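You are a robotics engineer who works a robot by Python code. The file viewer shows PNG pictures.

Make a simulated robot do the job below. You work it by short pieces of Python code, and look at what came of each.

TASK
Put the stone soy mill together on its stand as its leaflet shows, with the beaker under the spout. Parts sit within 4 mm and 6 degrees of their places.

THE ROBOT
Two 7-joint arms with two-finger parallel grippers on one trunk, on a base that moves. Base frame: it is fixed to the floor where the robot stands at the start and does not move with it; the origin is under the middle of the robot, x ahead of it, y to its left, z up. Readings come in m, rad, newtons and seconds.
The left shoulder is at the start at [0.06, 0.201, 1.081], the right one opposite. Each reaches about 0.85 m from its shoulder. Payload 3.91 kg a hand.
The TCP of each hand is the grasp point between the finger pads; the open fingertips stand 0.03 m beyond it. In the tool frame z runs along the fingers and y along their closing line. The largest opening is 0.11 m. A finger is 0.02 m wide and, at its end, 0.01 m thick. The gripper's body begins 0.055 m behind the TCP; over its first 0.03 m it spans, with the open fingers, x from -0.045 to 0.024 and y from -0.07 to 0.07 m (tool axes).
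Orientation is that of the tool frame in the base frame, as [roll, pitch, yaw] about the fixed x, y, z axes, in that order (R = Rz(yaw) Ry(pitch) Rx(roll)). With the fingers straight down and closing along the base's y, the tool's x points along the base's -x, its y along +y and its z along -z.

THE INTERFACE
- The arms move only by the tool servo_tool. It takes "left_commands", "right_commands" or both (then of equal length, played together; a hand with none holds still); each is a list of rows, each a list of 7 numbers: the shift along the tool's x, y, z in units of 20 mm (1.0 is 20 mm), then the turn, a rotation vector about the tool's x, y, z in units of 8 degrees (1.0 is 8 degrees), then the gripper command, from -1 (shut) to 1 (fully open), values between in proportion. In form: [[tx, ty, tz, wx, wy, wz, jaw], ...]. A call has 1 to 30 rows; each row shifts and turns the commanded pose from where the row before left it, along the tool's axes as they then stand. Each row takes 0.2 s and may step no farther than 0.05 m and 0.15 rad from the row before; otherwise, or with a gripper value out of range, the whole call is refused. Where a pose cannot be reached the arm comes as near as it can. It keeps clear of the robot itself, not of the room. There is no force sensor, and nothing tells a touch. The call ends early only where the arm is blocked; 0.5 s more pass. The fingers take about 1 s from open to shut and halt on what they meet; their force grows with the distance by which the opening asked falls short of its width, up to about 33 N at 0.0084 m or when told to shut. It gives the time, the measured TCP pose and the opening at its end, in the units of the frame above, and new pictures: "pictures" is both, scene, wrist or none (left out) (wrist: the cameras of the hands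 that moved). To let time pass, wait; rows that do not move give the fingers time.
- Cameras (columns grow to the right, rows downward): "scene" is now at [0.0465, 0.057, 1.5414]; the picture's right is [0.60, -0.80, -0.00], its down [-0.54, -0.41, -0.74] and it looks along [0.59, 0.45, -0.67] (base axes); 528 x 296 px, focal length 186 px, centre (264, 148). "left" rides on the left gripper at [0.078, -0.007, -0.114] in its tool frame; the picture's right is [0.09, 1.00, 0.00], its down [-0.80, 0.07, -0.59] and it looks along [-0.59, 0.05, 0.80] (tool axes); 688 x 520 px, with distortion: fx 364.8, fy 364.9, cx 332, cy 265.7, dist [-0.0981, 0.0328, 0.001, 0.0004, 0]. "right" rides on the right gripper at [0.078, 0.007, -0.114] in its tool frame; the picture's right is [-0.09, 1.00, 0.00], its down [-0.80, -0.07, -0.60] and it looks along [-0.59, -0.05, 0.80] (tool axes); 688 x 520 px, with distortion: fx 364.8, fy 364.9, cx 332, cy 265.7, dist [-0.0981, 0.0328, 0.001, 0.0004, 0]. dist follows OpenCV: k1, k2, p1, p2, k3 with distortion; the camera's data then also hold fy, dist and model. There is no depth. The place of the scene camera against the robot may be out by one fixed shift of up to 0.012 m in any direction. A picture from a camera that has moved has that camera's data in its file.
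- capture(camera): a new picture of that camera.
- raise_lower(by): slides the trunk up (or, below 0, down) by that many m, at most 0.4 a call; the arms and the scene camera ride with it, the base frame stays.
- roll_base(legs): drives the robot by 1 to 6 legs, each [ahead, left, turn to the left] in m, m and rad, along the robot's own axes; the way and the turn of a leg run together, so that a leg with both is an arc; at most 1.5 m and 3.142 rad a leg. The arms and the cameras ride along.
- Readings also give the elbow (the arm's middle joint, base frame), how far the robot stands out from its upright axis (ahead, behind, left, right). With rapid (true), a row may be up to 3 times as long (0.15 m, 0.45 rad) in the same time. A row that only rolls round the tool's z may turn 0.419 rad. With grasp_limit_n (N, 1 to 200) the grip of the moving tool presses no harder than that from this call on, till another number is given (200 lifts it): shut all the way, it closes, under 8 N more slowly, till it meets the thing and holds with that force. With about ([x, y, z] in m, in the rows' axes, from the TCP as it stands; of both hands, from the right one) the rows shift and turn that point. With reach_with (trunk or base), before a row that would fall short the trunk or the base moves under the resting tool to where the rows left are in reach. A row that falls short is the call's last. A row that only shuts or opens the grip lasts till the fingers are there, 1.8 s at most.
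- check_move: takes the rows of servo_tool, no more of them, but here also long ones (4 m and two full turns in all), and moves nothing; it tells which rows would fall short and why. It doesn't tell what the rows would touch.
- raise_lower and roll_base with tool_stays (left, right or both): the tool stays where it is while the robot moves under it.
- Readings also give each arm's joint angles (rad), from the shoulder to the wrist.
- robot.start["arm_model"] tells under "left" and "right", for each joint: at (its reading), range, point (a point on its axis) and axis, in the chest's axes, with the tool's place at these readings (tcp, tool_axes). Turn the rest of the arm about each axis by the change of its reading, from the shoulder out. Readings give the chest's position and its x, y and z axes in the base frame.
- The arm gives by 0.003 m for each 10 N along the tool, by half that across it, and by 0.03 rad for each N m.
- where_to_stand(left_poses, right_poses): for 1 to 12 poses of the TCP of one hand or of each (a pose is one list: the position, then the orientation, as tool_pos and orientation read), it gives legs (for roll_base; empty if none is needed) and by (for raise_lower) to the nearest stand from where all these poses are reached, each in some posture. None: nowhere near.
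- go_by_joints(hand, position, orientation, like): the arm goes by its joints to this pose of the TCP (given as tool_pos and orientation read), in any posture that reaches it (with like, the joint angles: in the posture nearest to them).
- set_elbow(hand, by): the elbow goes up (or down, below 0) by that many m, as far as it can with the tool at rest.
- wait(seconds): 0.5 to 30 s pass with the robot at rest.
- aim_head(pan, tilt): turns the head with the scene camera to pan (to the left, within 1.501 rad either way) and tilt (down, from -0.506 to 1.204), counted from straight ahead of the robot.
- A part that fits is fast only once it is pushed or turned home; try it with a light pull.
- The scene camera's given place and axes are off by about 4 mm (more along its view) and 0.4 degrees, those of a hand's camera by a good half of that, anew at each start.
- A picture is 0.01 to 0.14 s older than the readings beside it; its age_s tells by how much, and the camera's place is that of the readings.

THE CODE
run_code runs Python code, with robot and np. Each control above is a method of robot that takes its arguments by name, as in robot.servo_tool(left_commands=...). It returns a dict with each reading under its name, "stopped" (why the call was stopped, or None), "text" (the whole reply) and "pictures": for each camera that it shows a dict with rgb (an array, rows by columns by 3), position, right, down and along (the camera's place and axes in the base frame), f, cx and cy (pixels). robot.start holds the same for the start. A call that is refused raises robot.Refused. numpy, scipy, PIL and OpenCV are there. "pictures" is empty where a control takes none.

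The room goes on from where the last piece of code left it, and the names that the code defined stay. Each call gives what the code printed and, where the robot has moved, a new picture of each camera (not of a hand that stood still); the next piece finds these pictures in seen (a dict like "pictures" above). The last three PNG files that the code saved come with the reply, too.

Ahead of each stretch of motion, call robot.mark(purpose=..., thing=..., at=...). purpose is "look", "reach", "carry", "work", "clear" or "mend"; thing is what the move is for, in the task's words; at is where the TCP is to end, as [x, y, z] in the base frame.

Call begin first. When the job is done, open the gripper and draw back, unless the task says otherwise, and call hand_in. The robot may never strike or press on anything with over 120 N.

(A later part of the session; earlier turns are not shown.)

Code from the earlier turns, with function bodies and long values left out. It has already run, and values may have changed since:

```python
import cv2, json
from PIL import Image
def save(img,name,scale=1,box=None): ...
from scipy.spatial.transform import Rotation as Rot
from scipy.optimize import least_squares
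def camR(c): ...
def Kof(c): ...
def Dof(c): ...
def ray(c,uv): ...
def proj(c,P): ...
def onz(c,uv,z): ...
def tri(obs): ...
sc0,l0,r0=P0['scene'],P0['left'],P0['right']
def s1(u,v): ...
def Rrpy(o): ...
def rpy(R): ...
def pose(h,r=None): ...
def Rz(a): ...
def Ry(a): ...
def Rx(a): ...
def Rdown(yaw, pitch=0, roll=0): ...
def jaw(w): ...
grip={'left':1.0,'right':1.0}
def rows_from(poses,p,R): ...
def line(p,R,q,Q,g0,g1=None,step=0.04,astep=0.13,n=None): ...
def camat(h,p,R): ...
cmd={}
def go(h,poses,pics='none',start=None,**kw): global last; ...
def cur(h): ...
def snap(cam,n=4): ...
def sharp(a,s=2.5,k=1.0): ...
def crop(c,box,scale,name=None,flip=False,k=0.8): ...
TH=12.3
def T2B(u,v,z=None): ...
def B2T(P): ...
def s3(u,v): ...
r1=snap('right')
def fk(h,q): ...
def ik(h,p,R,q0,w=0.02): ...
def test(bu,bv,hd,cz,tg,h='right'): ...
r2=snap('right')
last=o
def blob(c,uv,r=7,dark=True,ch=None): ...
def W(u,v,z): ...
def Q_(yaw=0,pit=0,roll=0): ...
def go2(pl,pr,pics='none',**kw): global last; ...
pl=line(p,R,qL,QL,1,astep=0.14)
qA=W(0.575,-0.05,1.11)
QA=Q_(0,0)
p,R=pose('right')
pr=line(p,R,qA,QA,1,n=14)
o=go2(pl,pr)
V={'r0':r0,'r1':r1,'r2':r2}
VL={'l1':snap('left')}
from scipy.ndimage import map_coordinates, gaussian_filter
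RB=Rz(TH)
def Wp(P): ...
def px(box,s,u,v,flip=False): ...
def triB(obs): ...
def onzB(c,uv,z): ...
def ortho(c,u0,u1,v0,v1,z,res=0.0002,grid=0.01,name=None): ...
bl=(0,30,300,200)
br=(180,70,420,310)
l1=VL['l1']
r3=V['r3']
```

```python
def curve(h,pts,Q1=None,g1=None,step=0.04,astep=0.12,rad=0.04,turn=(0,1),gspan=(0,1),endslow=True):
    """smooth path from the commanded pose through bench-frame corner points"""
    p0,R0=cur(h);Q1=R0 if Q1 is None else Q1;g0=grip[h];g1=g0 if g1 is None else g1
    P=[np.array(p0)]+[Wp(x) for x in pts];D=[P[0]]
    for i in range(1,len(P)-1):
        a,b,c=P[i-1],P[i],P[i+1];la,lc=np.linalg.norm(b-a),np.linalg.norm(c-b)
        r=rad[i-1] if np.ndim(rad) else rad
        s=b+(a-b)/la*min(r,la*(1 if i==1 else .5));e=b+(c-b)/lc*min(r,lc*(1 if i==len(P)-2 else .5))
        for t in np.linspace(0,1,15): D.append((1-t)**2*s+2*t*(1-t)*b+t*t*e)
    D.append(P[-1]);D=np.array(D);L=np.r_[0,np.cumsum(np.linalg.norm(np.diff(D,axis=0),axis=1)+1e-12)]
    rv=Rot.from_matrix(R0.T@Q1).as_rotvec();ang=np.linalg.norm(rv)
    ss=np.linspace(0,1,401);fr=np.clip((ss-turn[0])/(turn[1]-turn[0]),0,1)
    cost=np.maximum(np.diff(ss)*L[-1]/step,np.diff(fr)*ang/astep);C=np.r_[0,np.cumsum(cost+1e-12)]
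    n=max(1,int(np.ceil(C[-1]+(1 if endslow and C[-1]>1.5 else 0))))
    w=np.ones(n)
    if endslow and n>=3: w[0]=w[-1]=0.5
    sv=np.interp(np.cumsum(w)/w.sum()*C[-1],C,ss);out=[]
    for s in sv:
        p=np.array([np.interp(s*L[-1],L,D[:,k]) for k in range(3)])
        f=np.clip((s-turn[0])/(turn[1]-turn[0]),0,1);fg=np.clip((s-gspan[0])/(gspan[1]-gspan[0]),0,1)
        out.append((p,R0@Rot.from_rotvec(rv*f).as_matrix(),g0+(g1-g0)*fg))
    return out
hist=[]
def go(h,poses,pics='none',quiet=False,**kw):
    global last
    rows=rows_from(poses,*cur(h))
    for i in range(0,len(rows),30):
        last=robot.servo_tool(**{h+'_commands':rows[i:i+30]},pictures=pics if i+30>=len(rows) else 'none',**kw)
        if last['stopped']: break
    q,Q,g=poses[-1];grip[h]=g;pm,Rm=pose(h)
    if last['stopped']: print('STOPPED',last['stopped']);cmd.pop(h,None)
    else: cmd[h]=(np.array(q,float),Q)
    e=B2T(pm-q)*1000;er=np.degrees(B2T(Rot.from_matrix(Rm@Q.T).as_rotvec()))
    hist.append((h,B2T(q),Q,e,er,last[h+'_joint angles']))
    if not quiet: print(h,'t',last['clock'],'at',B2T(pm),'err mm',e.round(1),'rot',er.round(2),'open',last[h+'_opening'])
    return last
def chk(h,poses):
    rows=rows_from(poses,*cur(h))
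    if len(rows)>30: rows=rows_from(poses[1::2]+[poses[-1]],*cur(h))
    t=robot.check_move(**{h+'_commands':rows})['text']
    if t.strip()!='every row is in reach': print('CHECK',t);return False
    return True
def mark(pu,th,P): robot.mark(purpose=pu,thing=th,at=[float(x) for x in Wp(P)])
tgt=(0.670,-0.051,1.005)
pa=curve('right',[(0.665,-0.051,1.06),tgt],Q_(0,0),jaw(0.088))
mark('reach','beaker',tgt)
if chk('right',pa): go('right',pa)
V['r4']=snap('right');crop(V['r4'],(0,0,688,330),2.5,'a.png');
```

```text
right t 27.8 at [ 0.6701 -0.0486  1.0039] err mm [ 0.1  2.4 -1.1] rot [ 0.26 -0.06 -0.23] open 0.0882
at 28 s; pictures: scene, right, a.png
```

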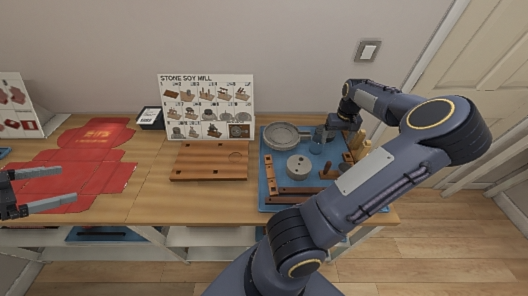

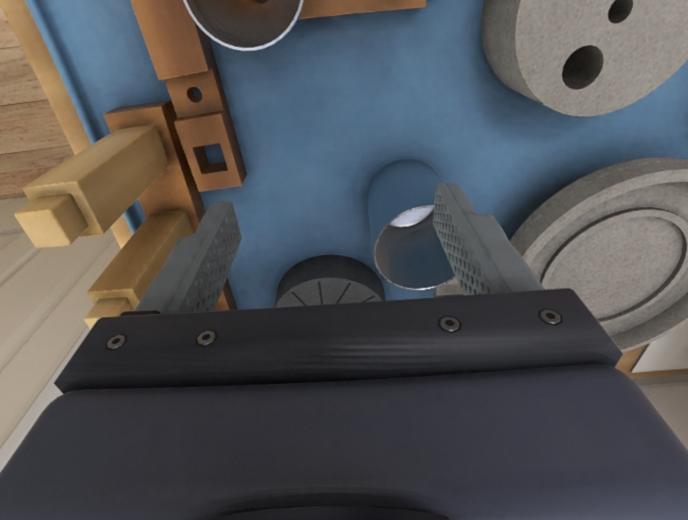

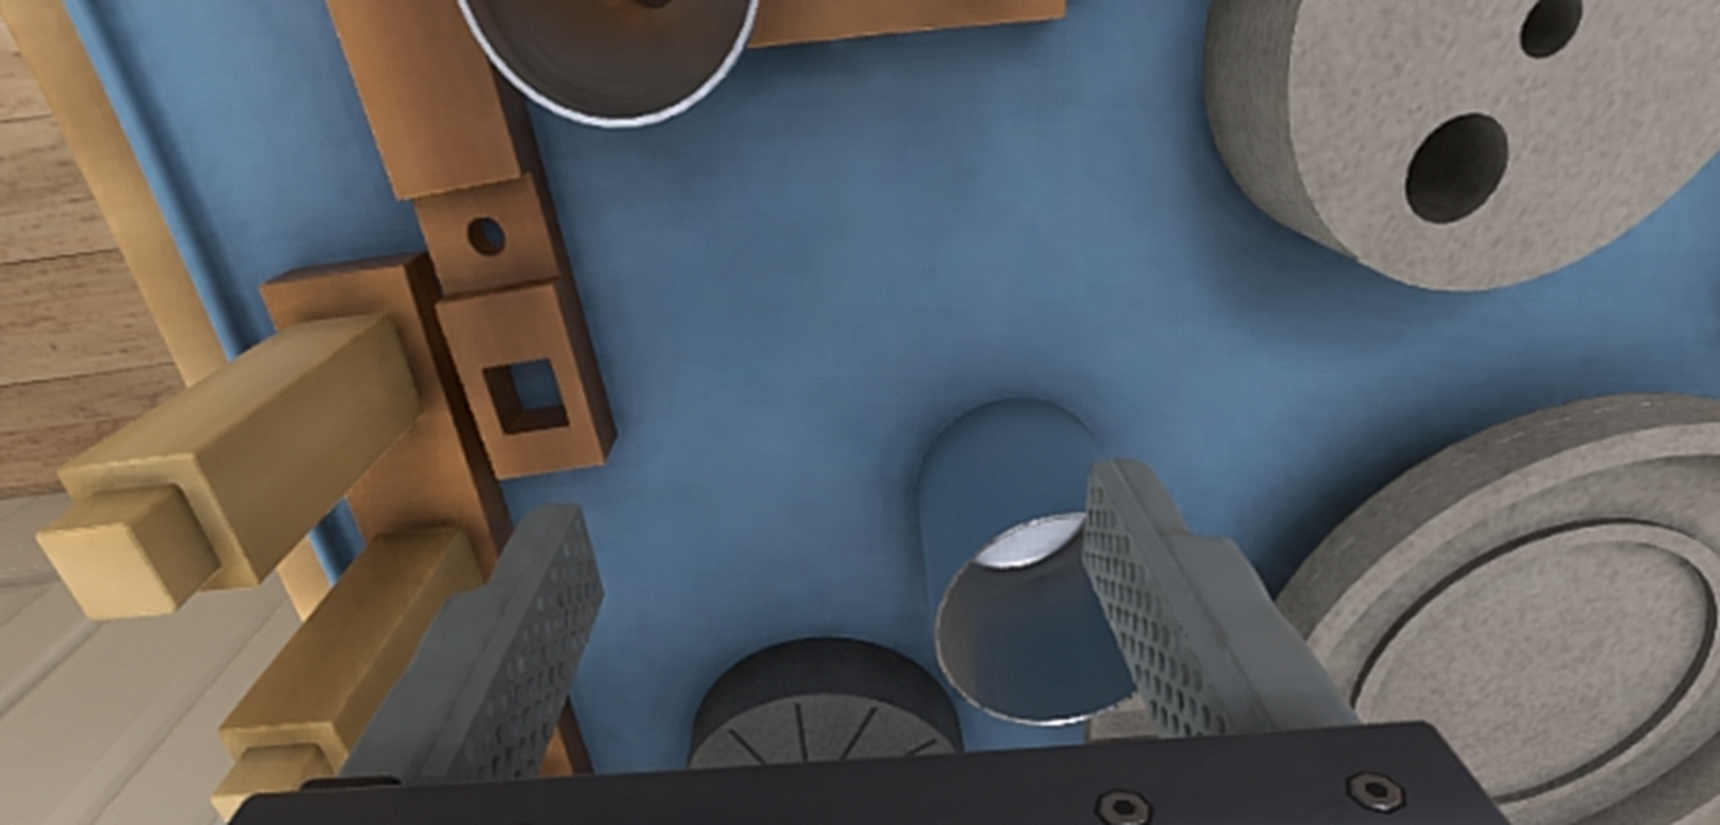

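```python
VL['l2']=snap('left',6);l2=VL['l2'];r4=V['r4']
crop(l2,bl,6,'a.png',True)
b4=(340,140,500,310);crop(r4,b4,7,'b.png')
r4b=snap('right');print(np.abs(r4b['rgb'].astype(float)-r4['rgb'])[150:300,360:470].mean(),np.abs(r4b['rgb'].astype(float)-r4['rgb']).mean())
sc4=snap('scene');crop(sc4,(240,90,400,220),8,'c.png');
```

```text
1.0024242424242424 1.0466867918902802
at 28 s; pictures: a.png, b.png, c.png
```

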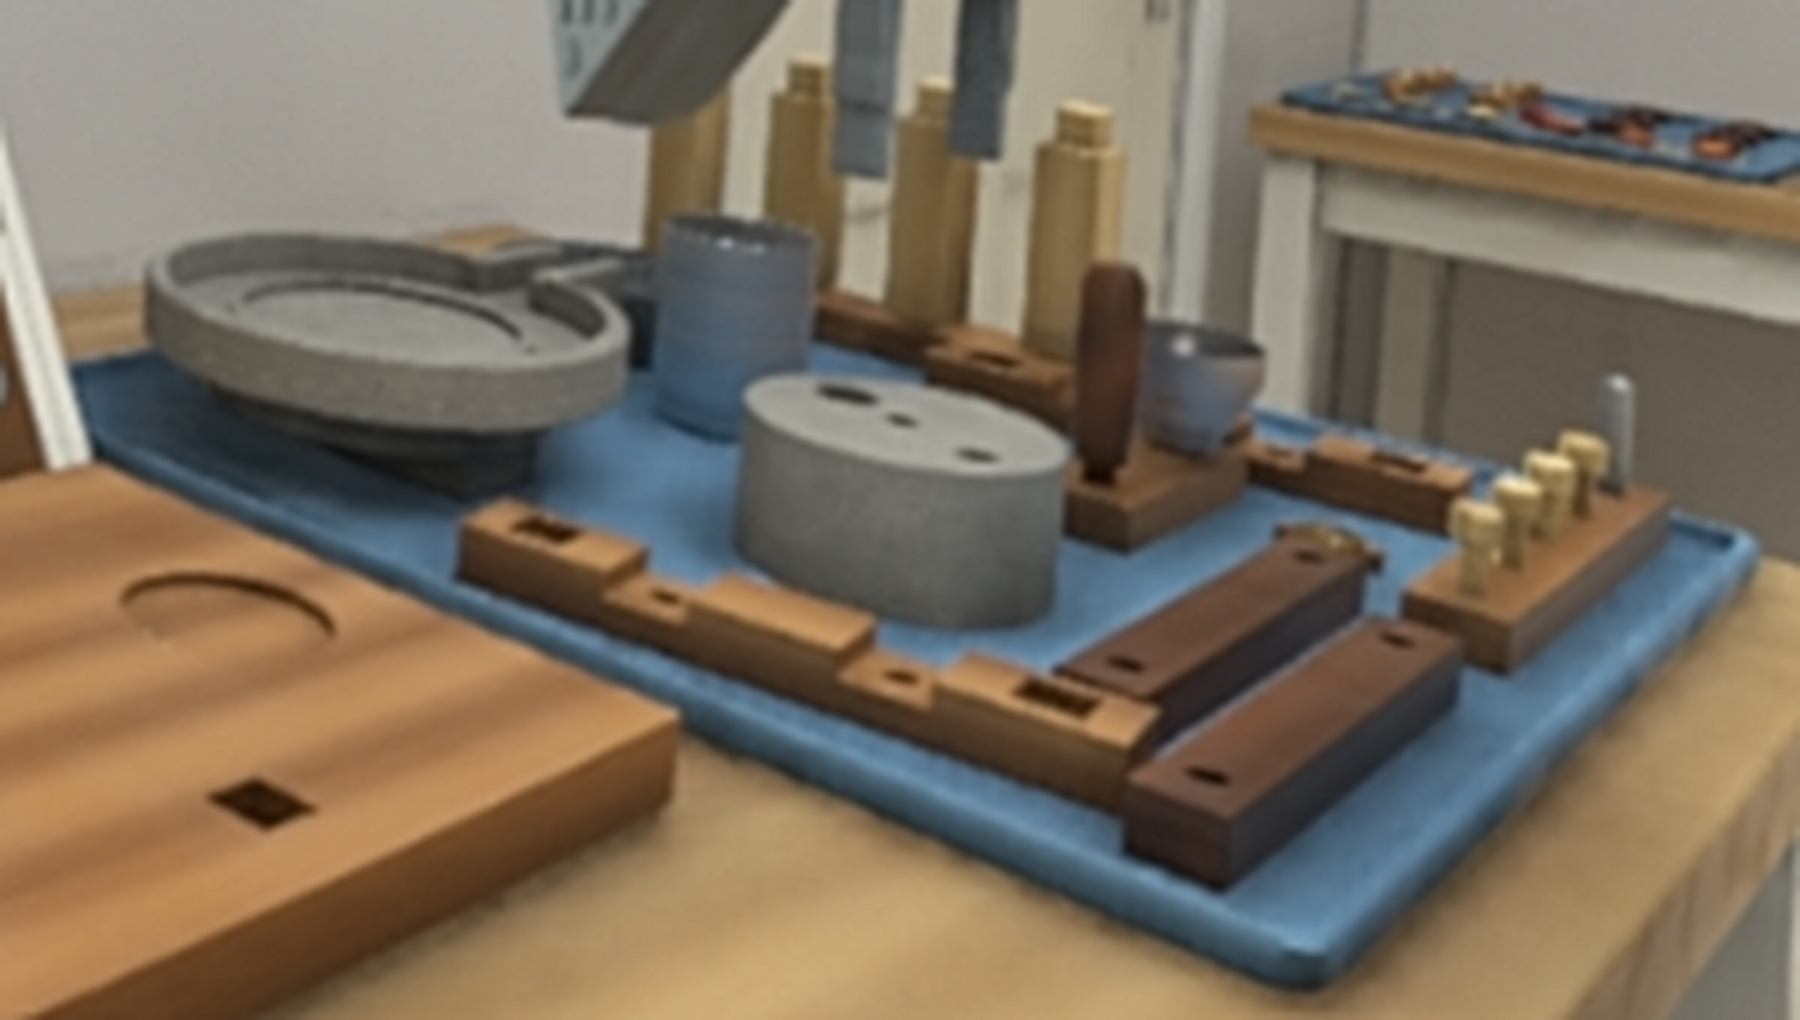

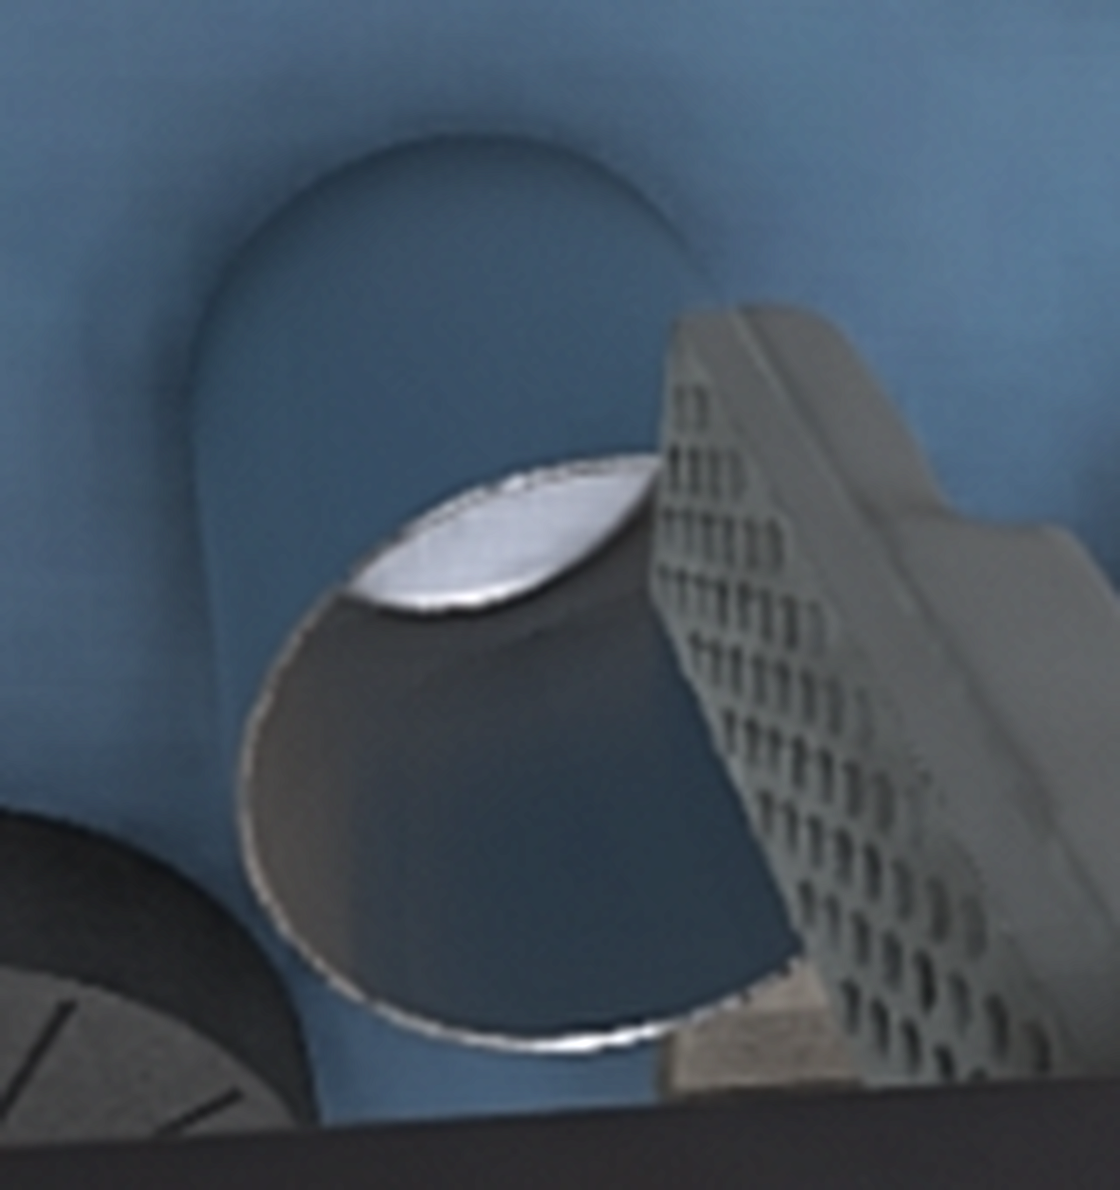

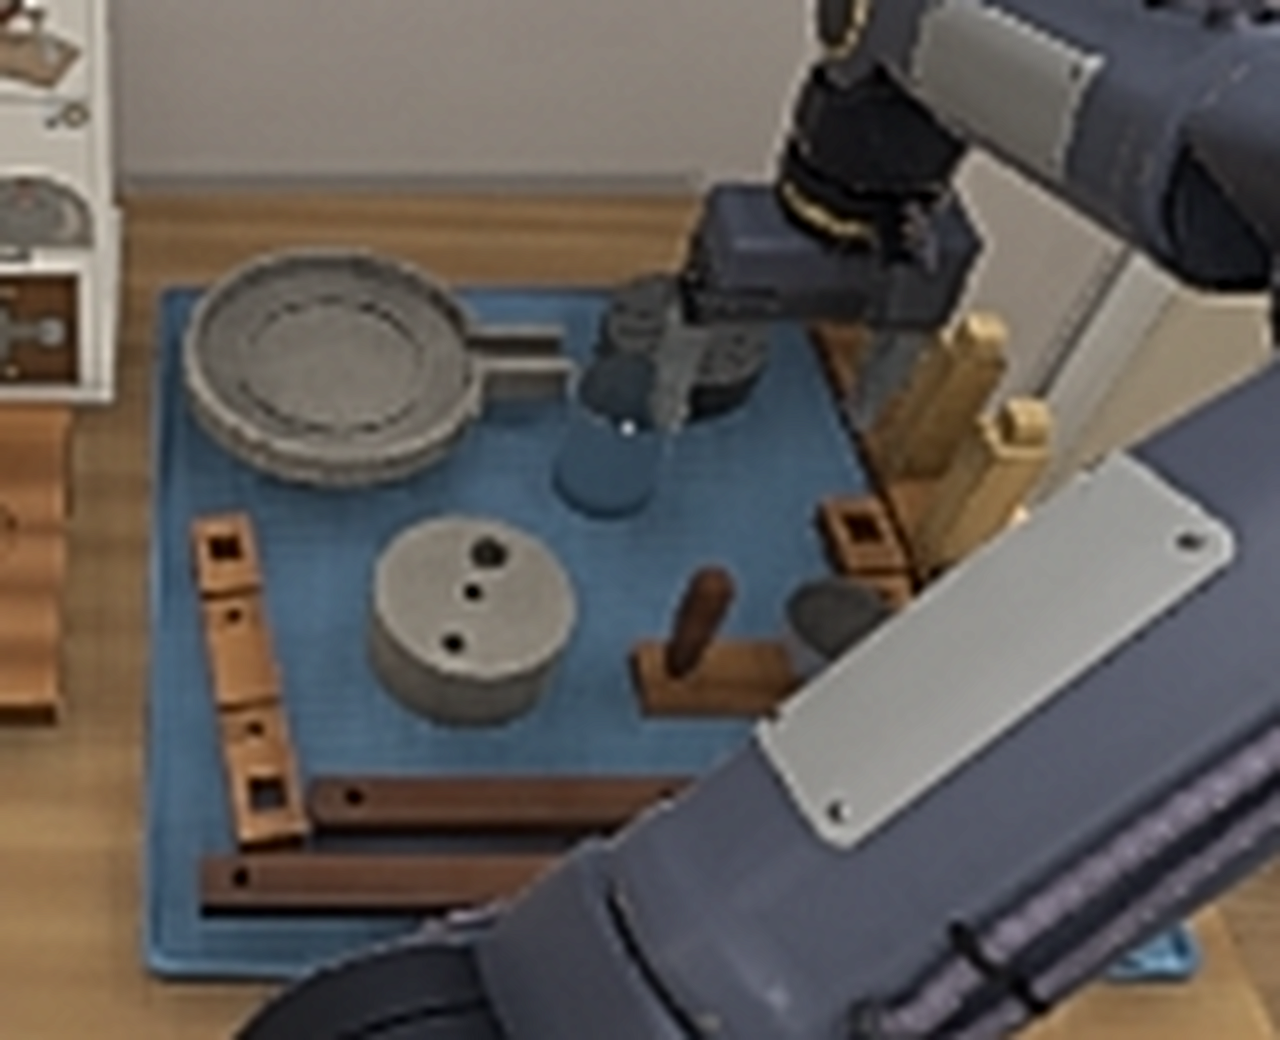

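```python
def circfit(c,uvs,z):
    P=onzB(c,np.array(uvs,float),z)[:,:2]
    s=least_squares(lambda x:np.linalg.norm(P-x[:2],axis=1)-x[2],np.r_[P.mean(0),0.02])
    return s.x,np.abs(s.fun).max()
rim=[px(b4,7,*p) for p in [(240,790),(265,700),(335,592),(420,520),(520,475),(640,455),(255,885),(320,975),(430,1030),(560,1050),(680,1025),(795,965)]]
for z in [0.932,0.936,0.94]: print(z,circfit(r4,rim,z))
bot=[px(b4,7,*p) for p in [(192,370),(230,265),(320,180),(470,132),(600,165),(690,250)]]
for z in [0.862,0.866,0.87]: print(z,circfit(r4,bot,z))
x,_=circfit(r4,rim,0.936);print(proj(l2,W(x[0],x[1],0.936)),px(bl,6,741,232,True))
def sync(h='right'): cmd[h]=pose(h)
sync()
tgt=(x[0],x[1],0.975)
pa=curve('right',[(x[0]-0.005,x[1]-0.005,1.0),tgt],Q_(0,0))
mark('reach','beaker',tgt)
if chk('right',pa): go('right',pa)
V['r5']=snap('right');crop(V['r5'],(0,0,688,330),2.5,'a.png');
```

```text
0.932 (array([0.7244, 0.0042, 0.0316]), np.float64(0.0004894816710266474))
0.936 (array([0.7216, 0.0032, 0.0309]), np.float64(0.00047904496187433157))
0.94 (array([0.7188, 0.0022, 0.0302]), np.float64(0.0004686082527296416))
0.862 (array([0.7196, 0.003 , 0.029 ]), np.float64(0.00022275189954149704))
0.866 (array([0.7176, 0.0023, 0.0285]), np.float64(0.0002192930191172171))
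0.87 (array([0.7156, 0.0016, 0.0281]), np.float64(0.00021583413872095294))
[176.8874 160.495 ] [175.9167 160.75  ]
right t 29.2 at [0.7213 0.0022 0.9763] err mm [-0.3 -1.1  1.3] rot [-0.32  0.29  0.23] open 0.0882
at 29 s; pictures: scene, right, a.png
```

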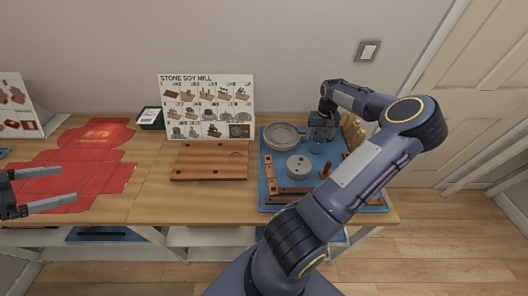

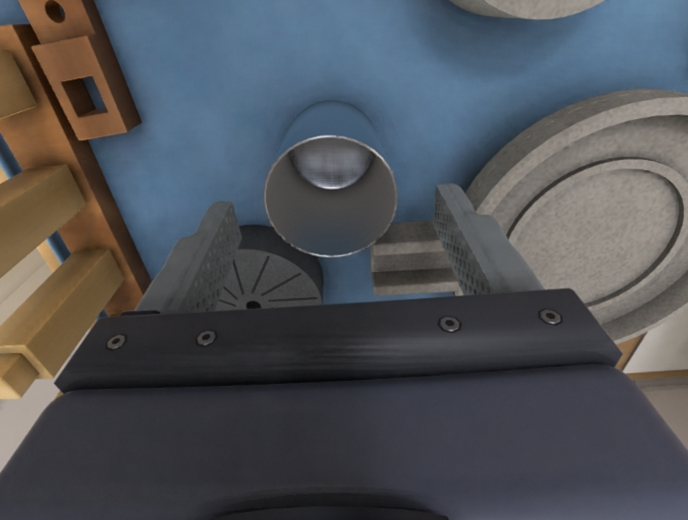

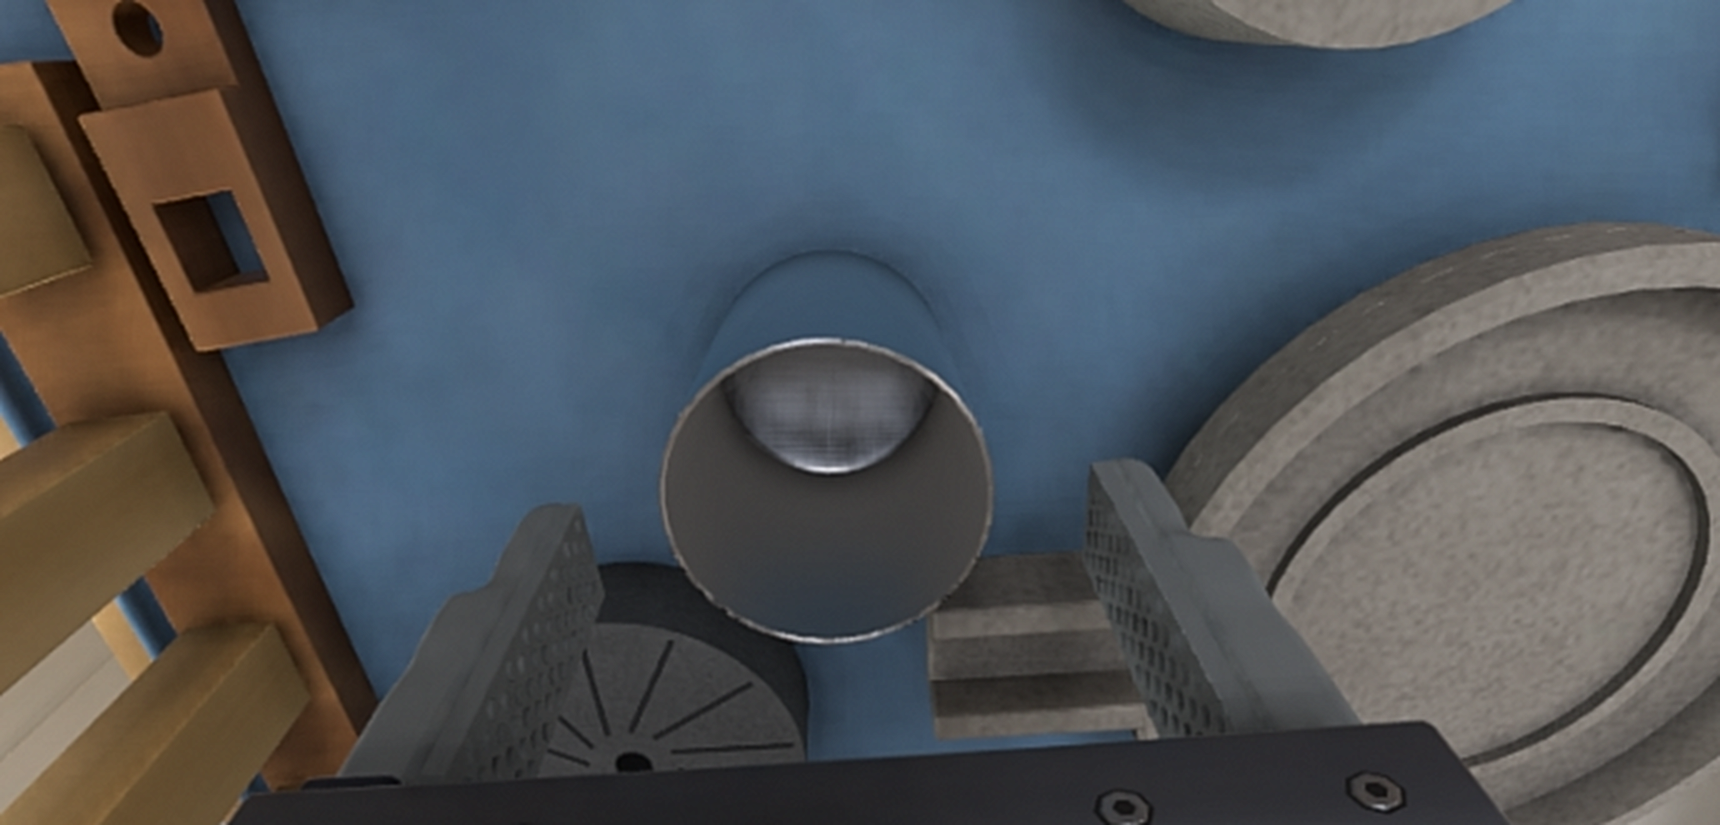

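```python
def edges(c,P3,srch=4,sig=0.8,pol=0,minmag=3.0,closed=False):
    """for 3D bench points along a curve: sub-pixel edge points along the normal"""
    uv=proj(c,Wp(P3));t=np.gradient(uv,axis=0);t/=np.linalg.norm(t,axis=1)[:,None]+1e-12;n=np.c_[-t[:,1],t[:,0]]
    if '_g' not in c: c['_g']=[gaussian_filter(c['rgb'][...,k].astype(float),0.6) for k in range(3)]
    s=np.arange(-srch-1,srch+1.01,0.25);out=[];idx=[]
    for i in range(len(uv)):
        if not(3<uv[i,0]<c['rgb'].shape[1]-4 and 3<uv[i,1]<c['rgb'].shape[0]-4): continue
        prof=0
        for o in (-1,0,1):
            q=uv[i]+o*t[i]+s[:,None]*n[i]
            prof=prof+np.array([map_coordinates(g,[q[:,1],q[:,0]],order=1,mode='nearest') for g in c['_g']])/3
        d=gaussian_filter(prof,(0,sig*2),order=(0,1))*4
        m=np.linalg.norm(d,axis=0)/1.73 if pol==0 else pol*d.mean(0)
        m=m[4:-4];k=int(np.argmax(m))
        if k==0 or k==len(m)-1 or m[k]<minmag: continue
        den=m[k-1]-2*m[k]+m[k+1];off=0.5*(m[k-1]-m[k+1])/den if den<0 else 0
        out.append(uv[i]+n[i]*(s[4+k]+off*0.25));idx.append(i)
    return np.array(out).reshape(-1,2),np.array(idx,int)
def circ(u,v,z,r,a0=0,a1=360,n=48):
    a=np.radians(np.linspace(a0,a1,n));return np.c_[u+r*np.cos(a),v+r*np.sin(a),np.full(n,z)]
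r5=V['r5']
rim=[px((0,0,688,330),2.5,*p) for p in [(660,490),(690,400),(760,350),(830,337),(900,350),(965,400),(994,490),(965,578),(900,628),(830,644),(750,628),(690,580)]]
for z in [0.932,0.936,0.94]: print(z,circfit(r5,rim,z))
x,_=circfit(r5,rim,0.936)
tgt=(0.721,0.0032,0.921)
mark('reach','beaker',tgt)
go('right',curve('right',[tgt],step=0.025))
V['r6']=snap('right')
def setjaw(h,g,**kw):
    p,R=cur(h);return go(h,[(p,R,g)],**kw)
setjaw('right',-1,grasp_limit_n=20)
V['r7']=snap('right');crop(V['r7'],(0,0,688,330),2.5,'a.png');
```

```text
0.932 (array([0.7224, 0.0025, 0.0322]), np.float64(0.00034001918009188975))
0.936 (array([0.7204, 0.0027, 0.0314]), np.float64(0.00033142741334840284))
0.94 (array([0.7185, 0.0029, 0.0306]), np.float64(0.0003228356466480481))
right t 30.4 at [0.7207 0.0024 0.9212] err mm [-0.3 -0.8  0.2] rot [-0.32  0.29  0.23] open 0.0882
right t 32.0 at [0.7211 0.0019 0.921 ] err mm [ 0.1 -1.3  0. ] rot [-0.32  0.29  0.23] open 0.058
at 32 s; pictures: scene, right, a.png
```

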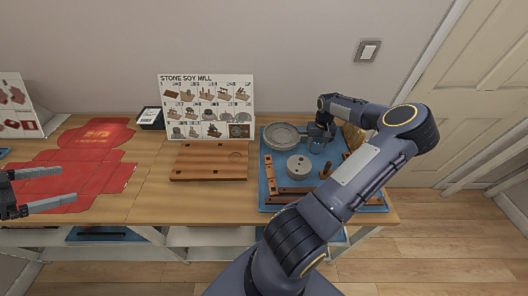

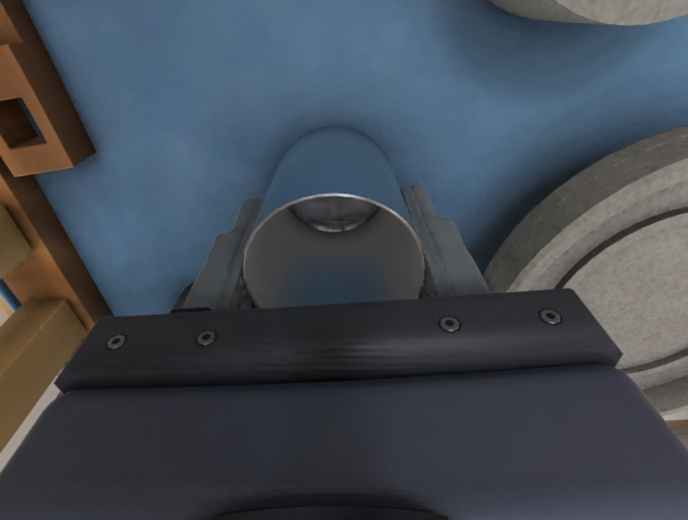

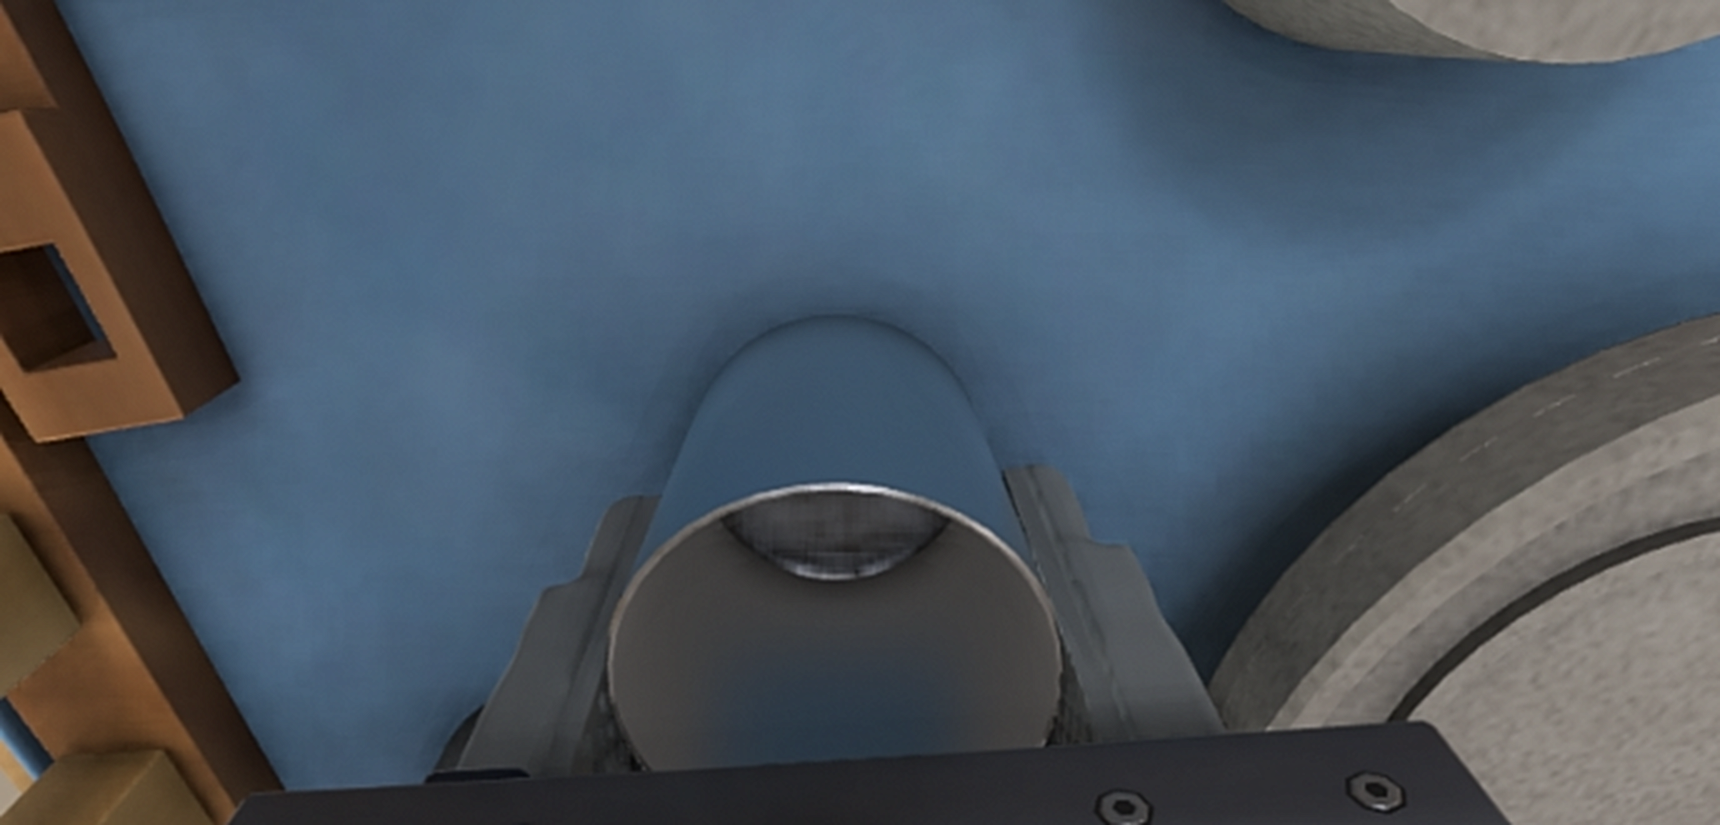

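```python
bl2=(0,0,688,330)
for n,(a,b) in dict(h1=((656,185),(685,597)),h2=((519,200),(862,526)),h3=((613,290),(561,487))).items():
    print(n,triB([(l0,blob(l0,a,11)),(l2,blob(l2,px(bl2,2,*b,True),11))]))
print('rec',onzB(l2,px(bl2,2,851,463,True),0.885))
tgt=(0.668,0.30,1.02)
pa=curve('right',[(0.719,0.003,1.025),tgt],rad=0.06)
mark('carry','beaker',(0.668,0.372,0.94))
if chk('right',pa): go('right',pa)
V['r8']=snap('right');crop(V['r8'],(0,0,688,330),2.5,'a.png');
```

```text
h1 (array([0.5809, 0.5917, 0.8865]), [array([-0.1, -0.2]), array([0.1, 0.2])])
h2 (array([0.5845, 0.4413, 0.8847]), [array([0.1, 0.2]), array([-0.1, -0.1])])
h3 (array([0.7315, 0.594 , 0.8858]), [array([-0.2, -0.3]), array([0.1, 0.3])])
rec [0.6617 0.3673 0.885 ]
right t 34.6 at [0.6672 0.3012 1.0193] err mm [-0.8  1.2 -0.7] rot [-0.26  0.51  0.34] open 0.0579
at 35 s; pictures: scene, right, a.png
```

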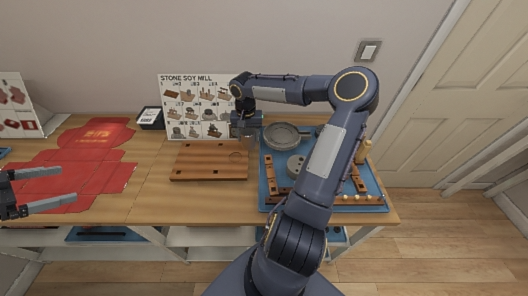

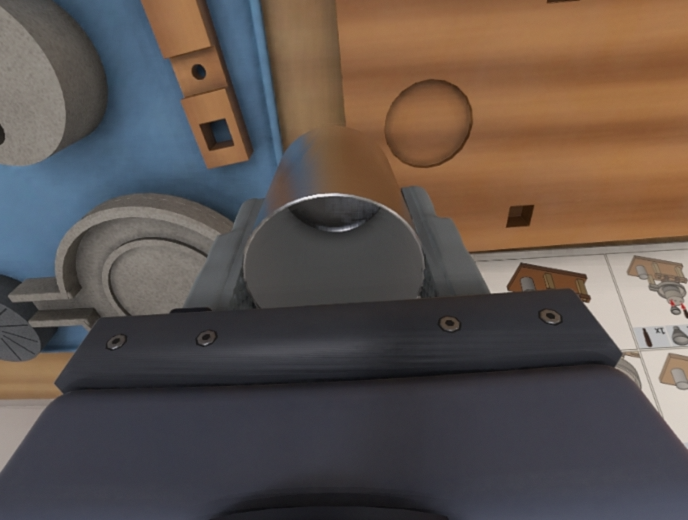

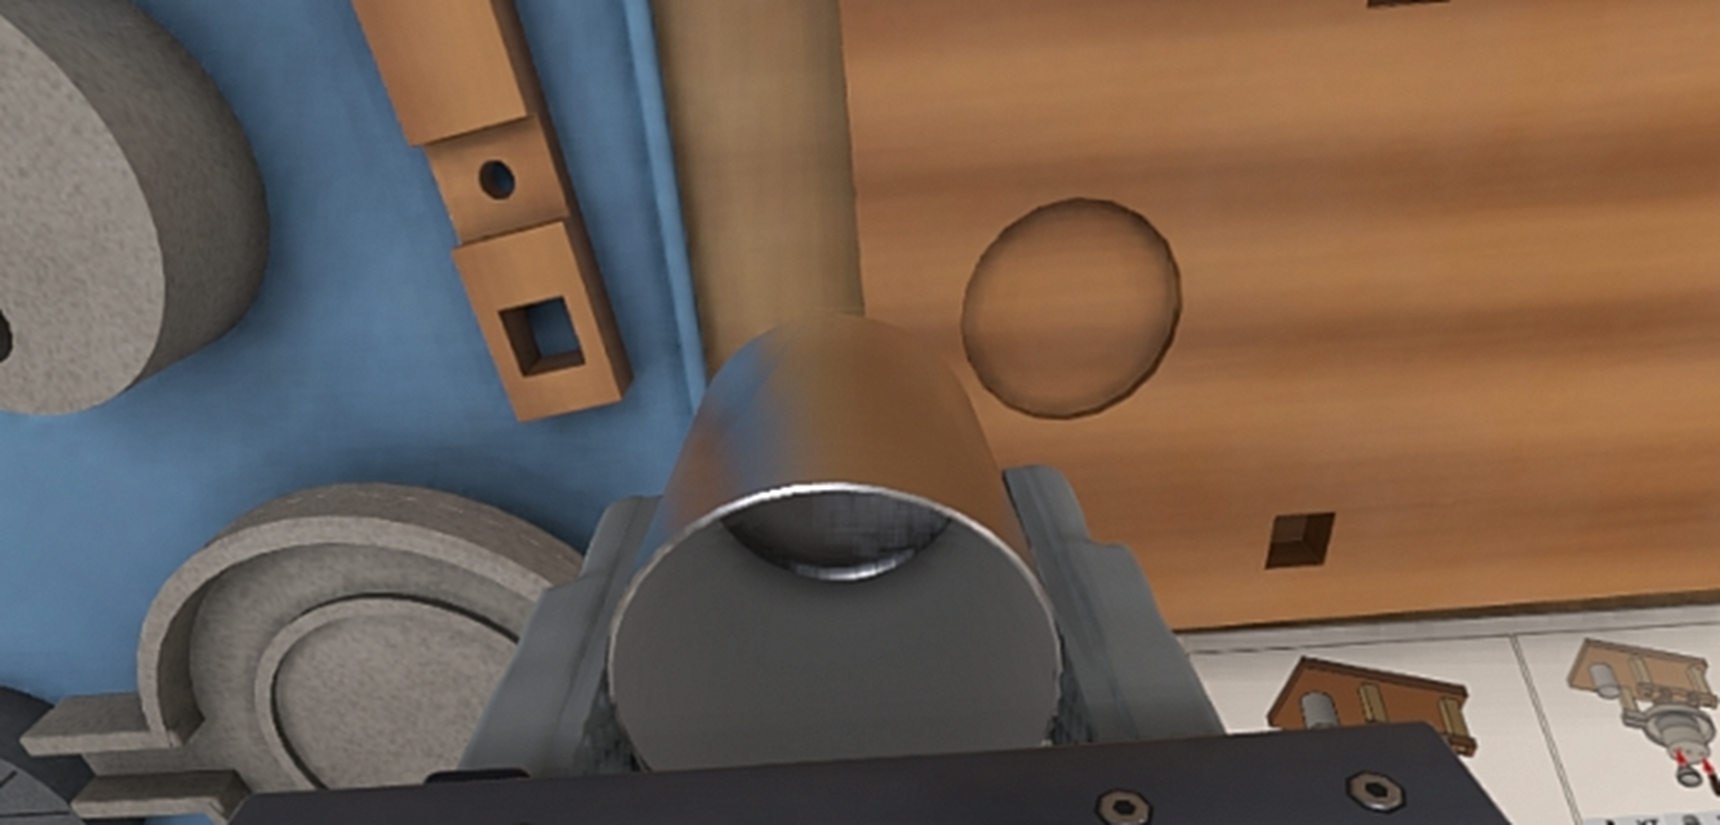

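```python
r8=V['r8']
ortho(r3,0.49,0.72,-0.21,0.26,0.8815,0.00028,name='a.png')
ortho(r1,0.42,0.56,-0.22,0.26,0.8815,0.00028,name='b.png')
ortho(r8,0.58,0.78,0.17,0.50,0.8855,0.00022,name='c.png');
```

```text
at 35 s; pictures: a.png, b.png, c.png
```

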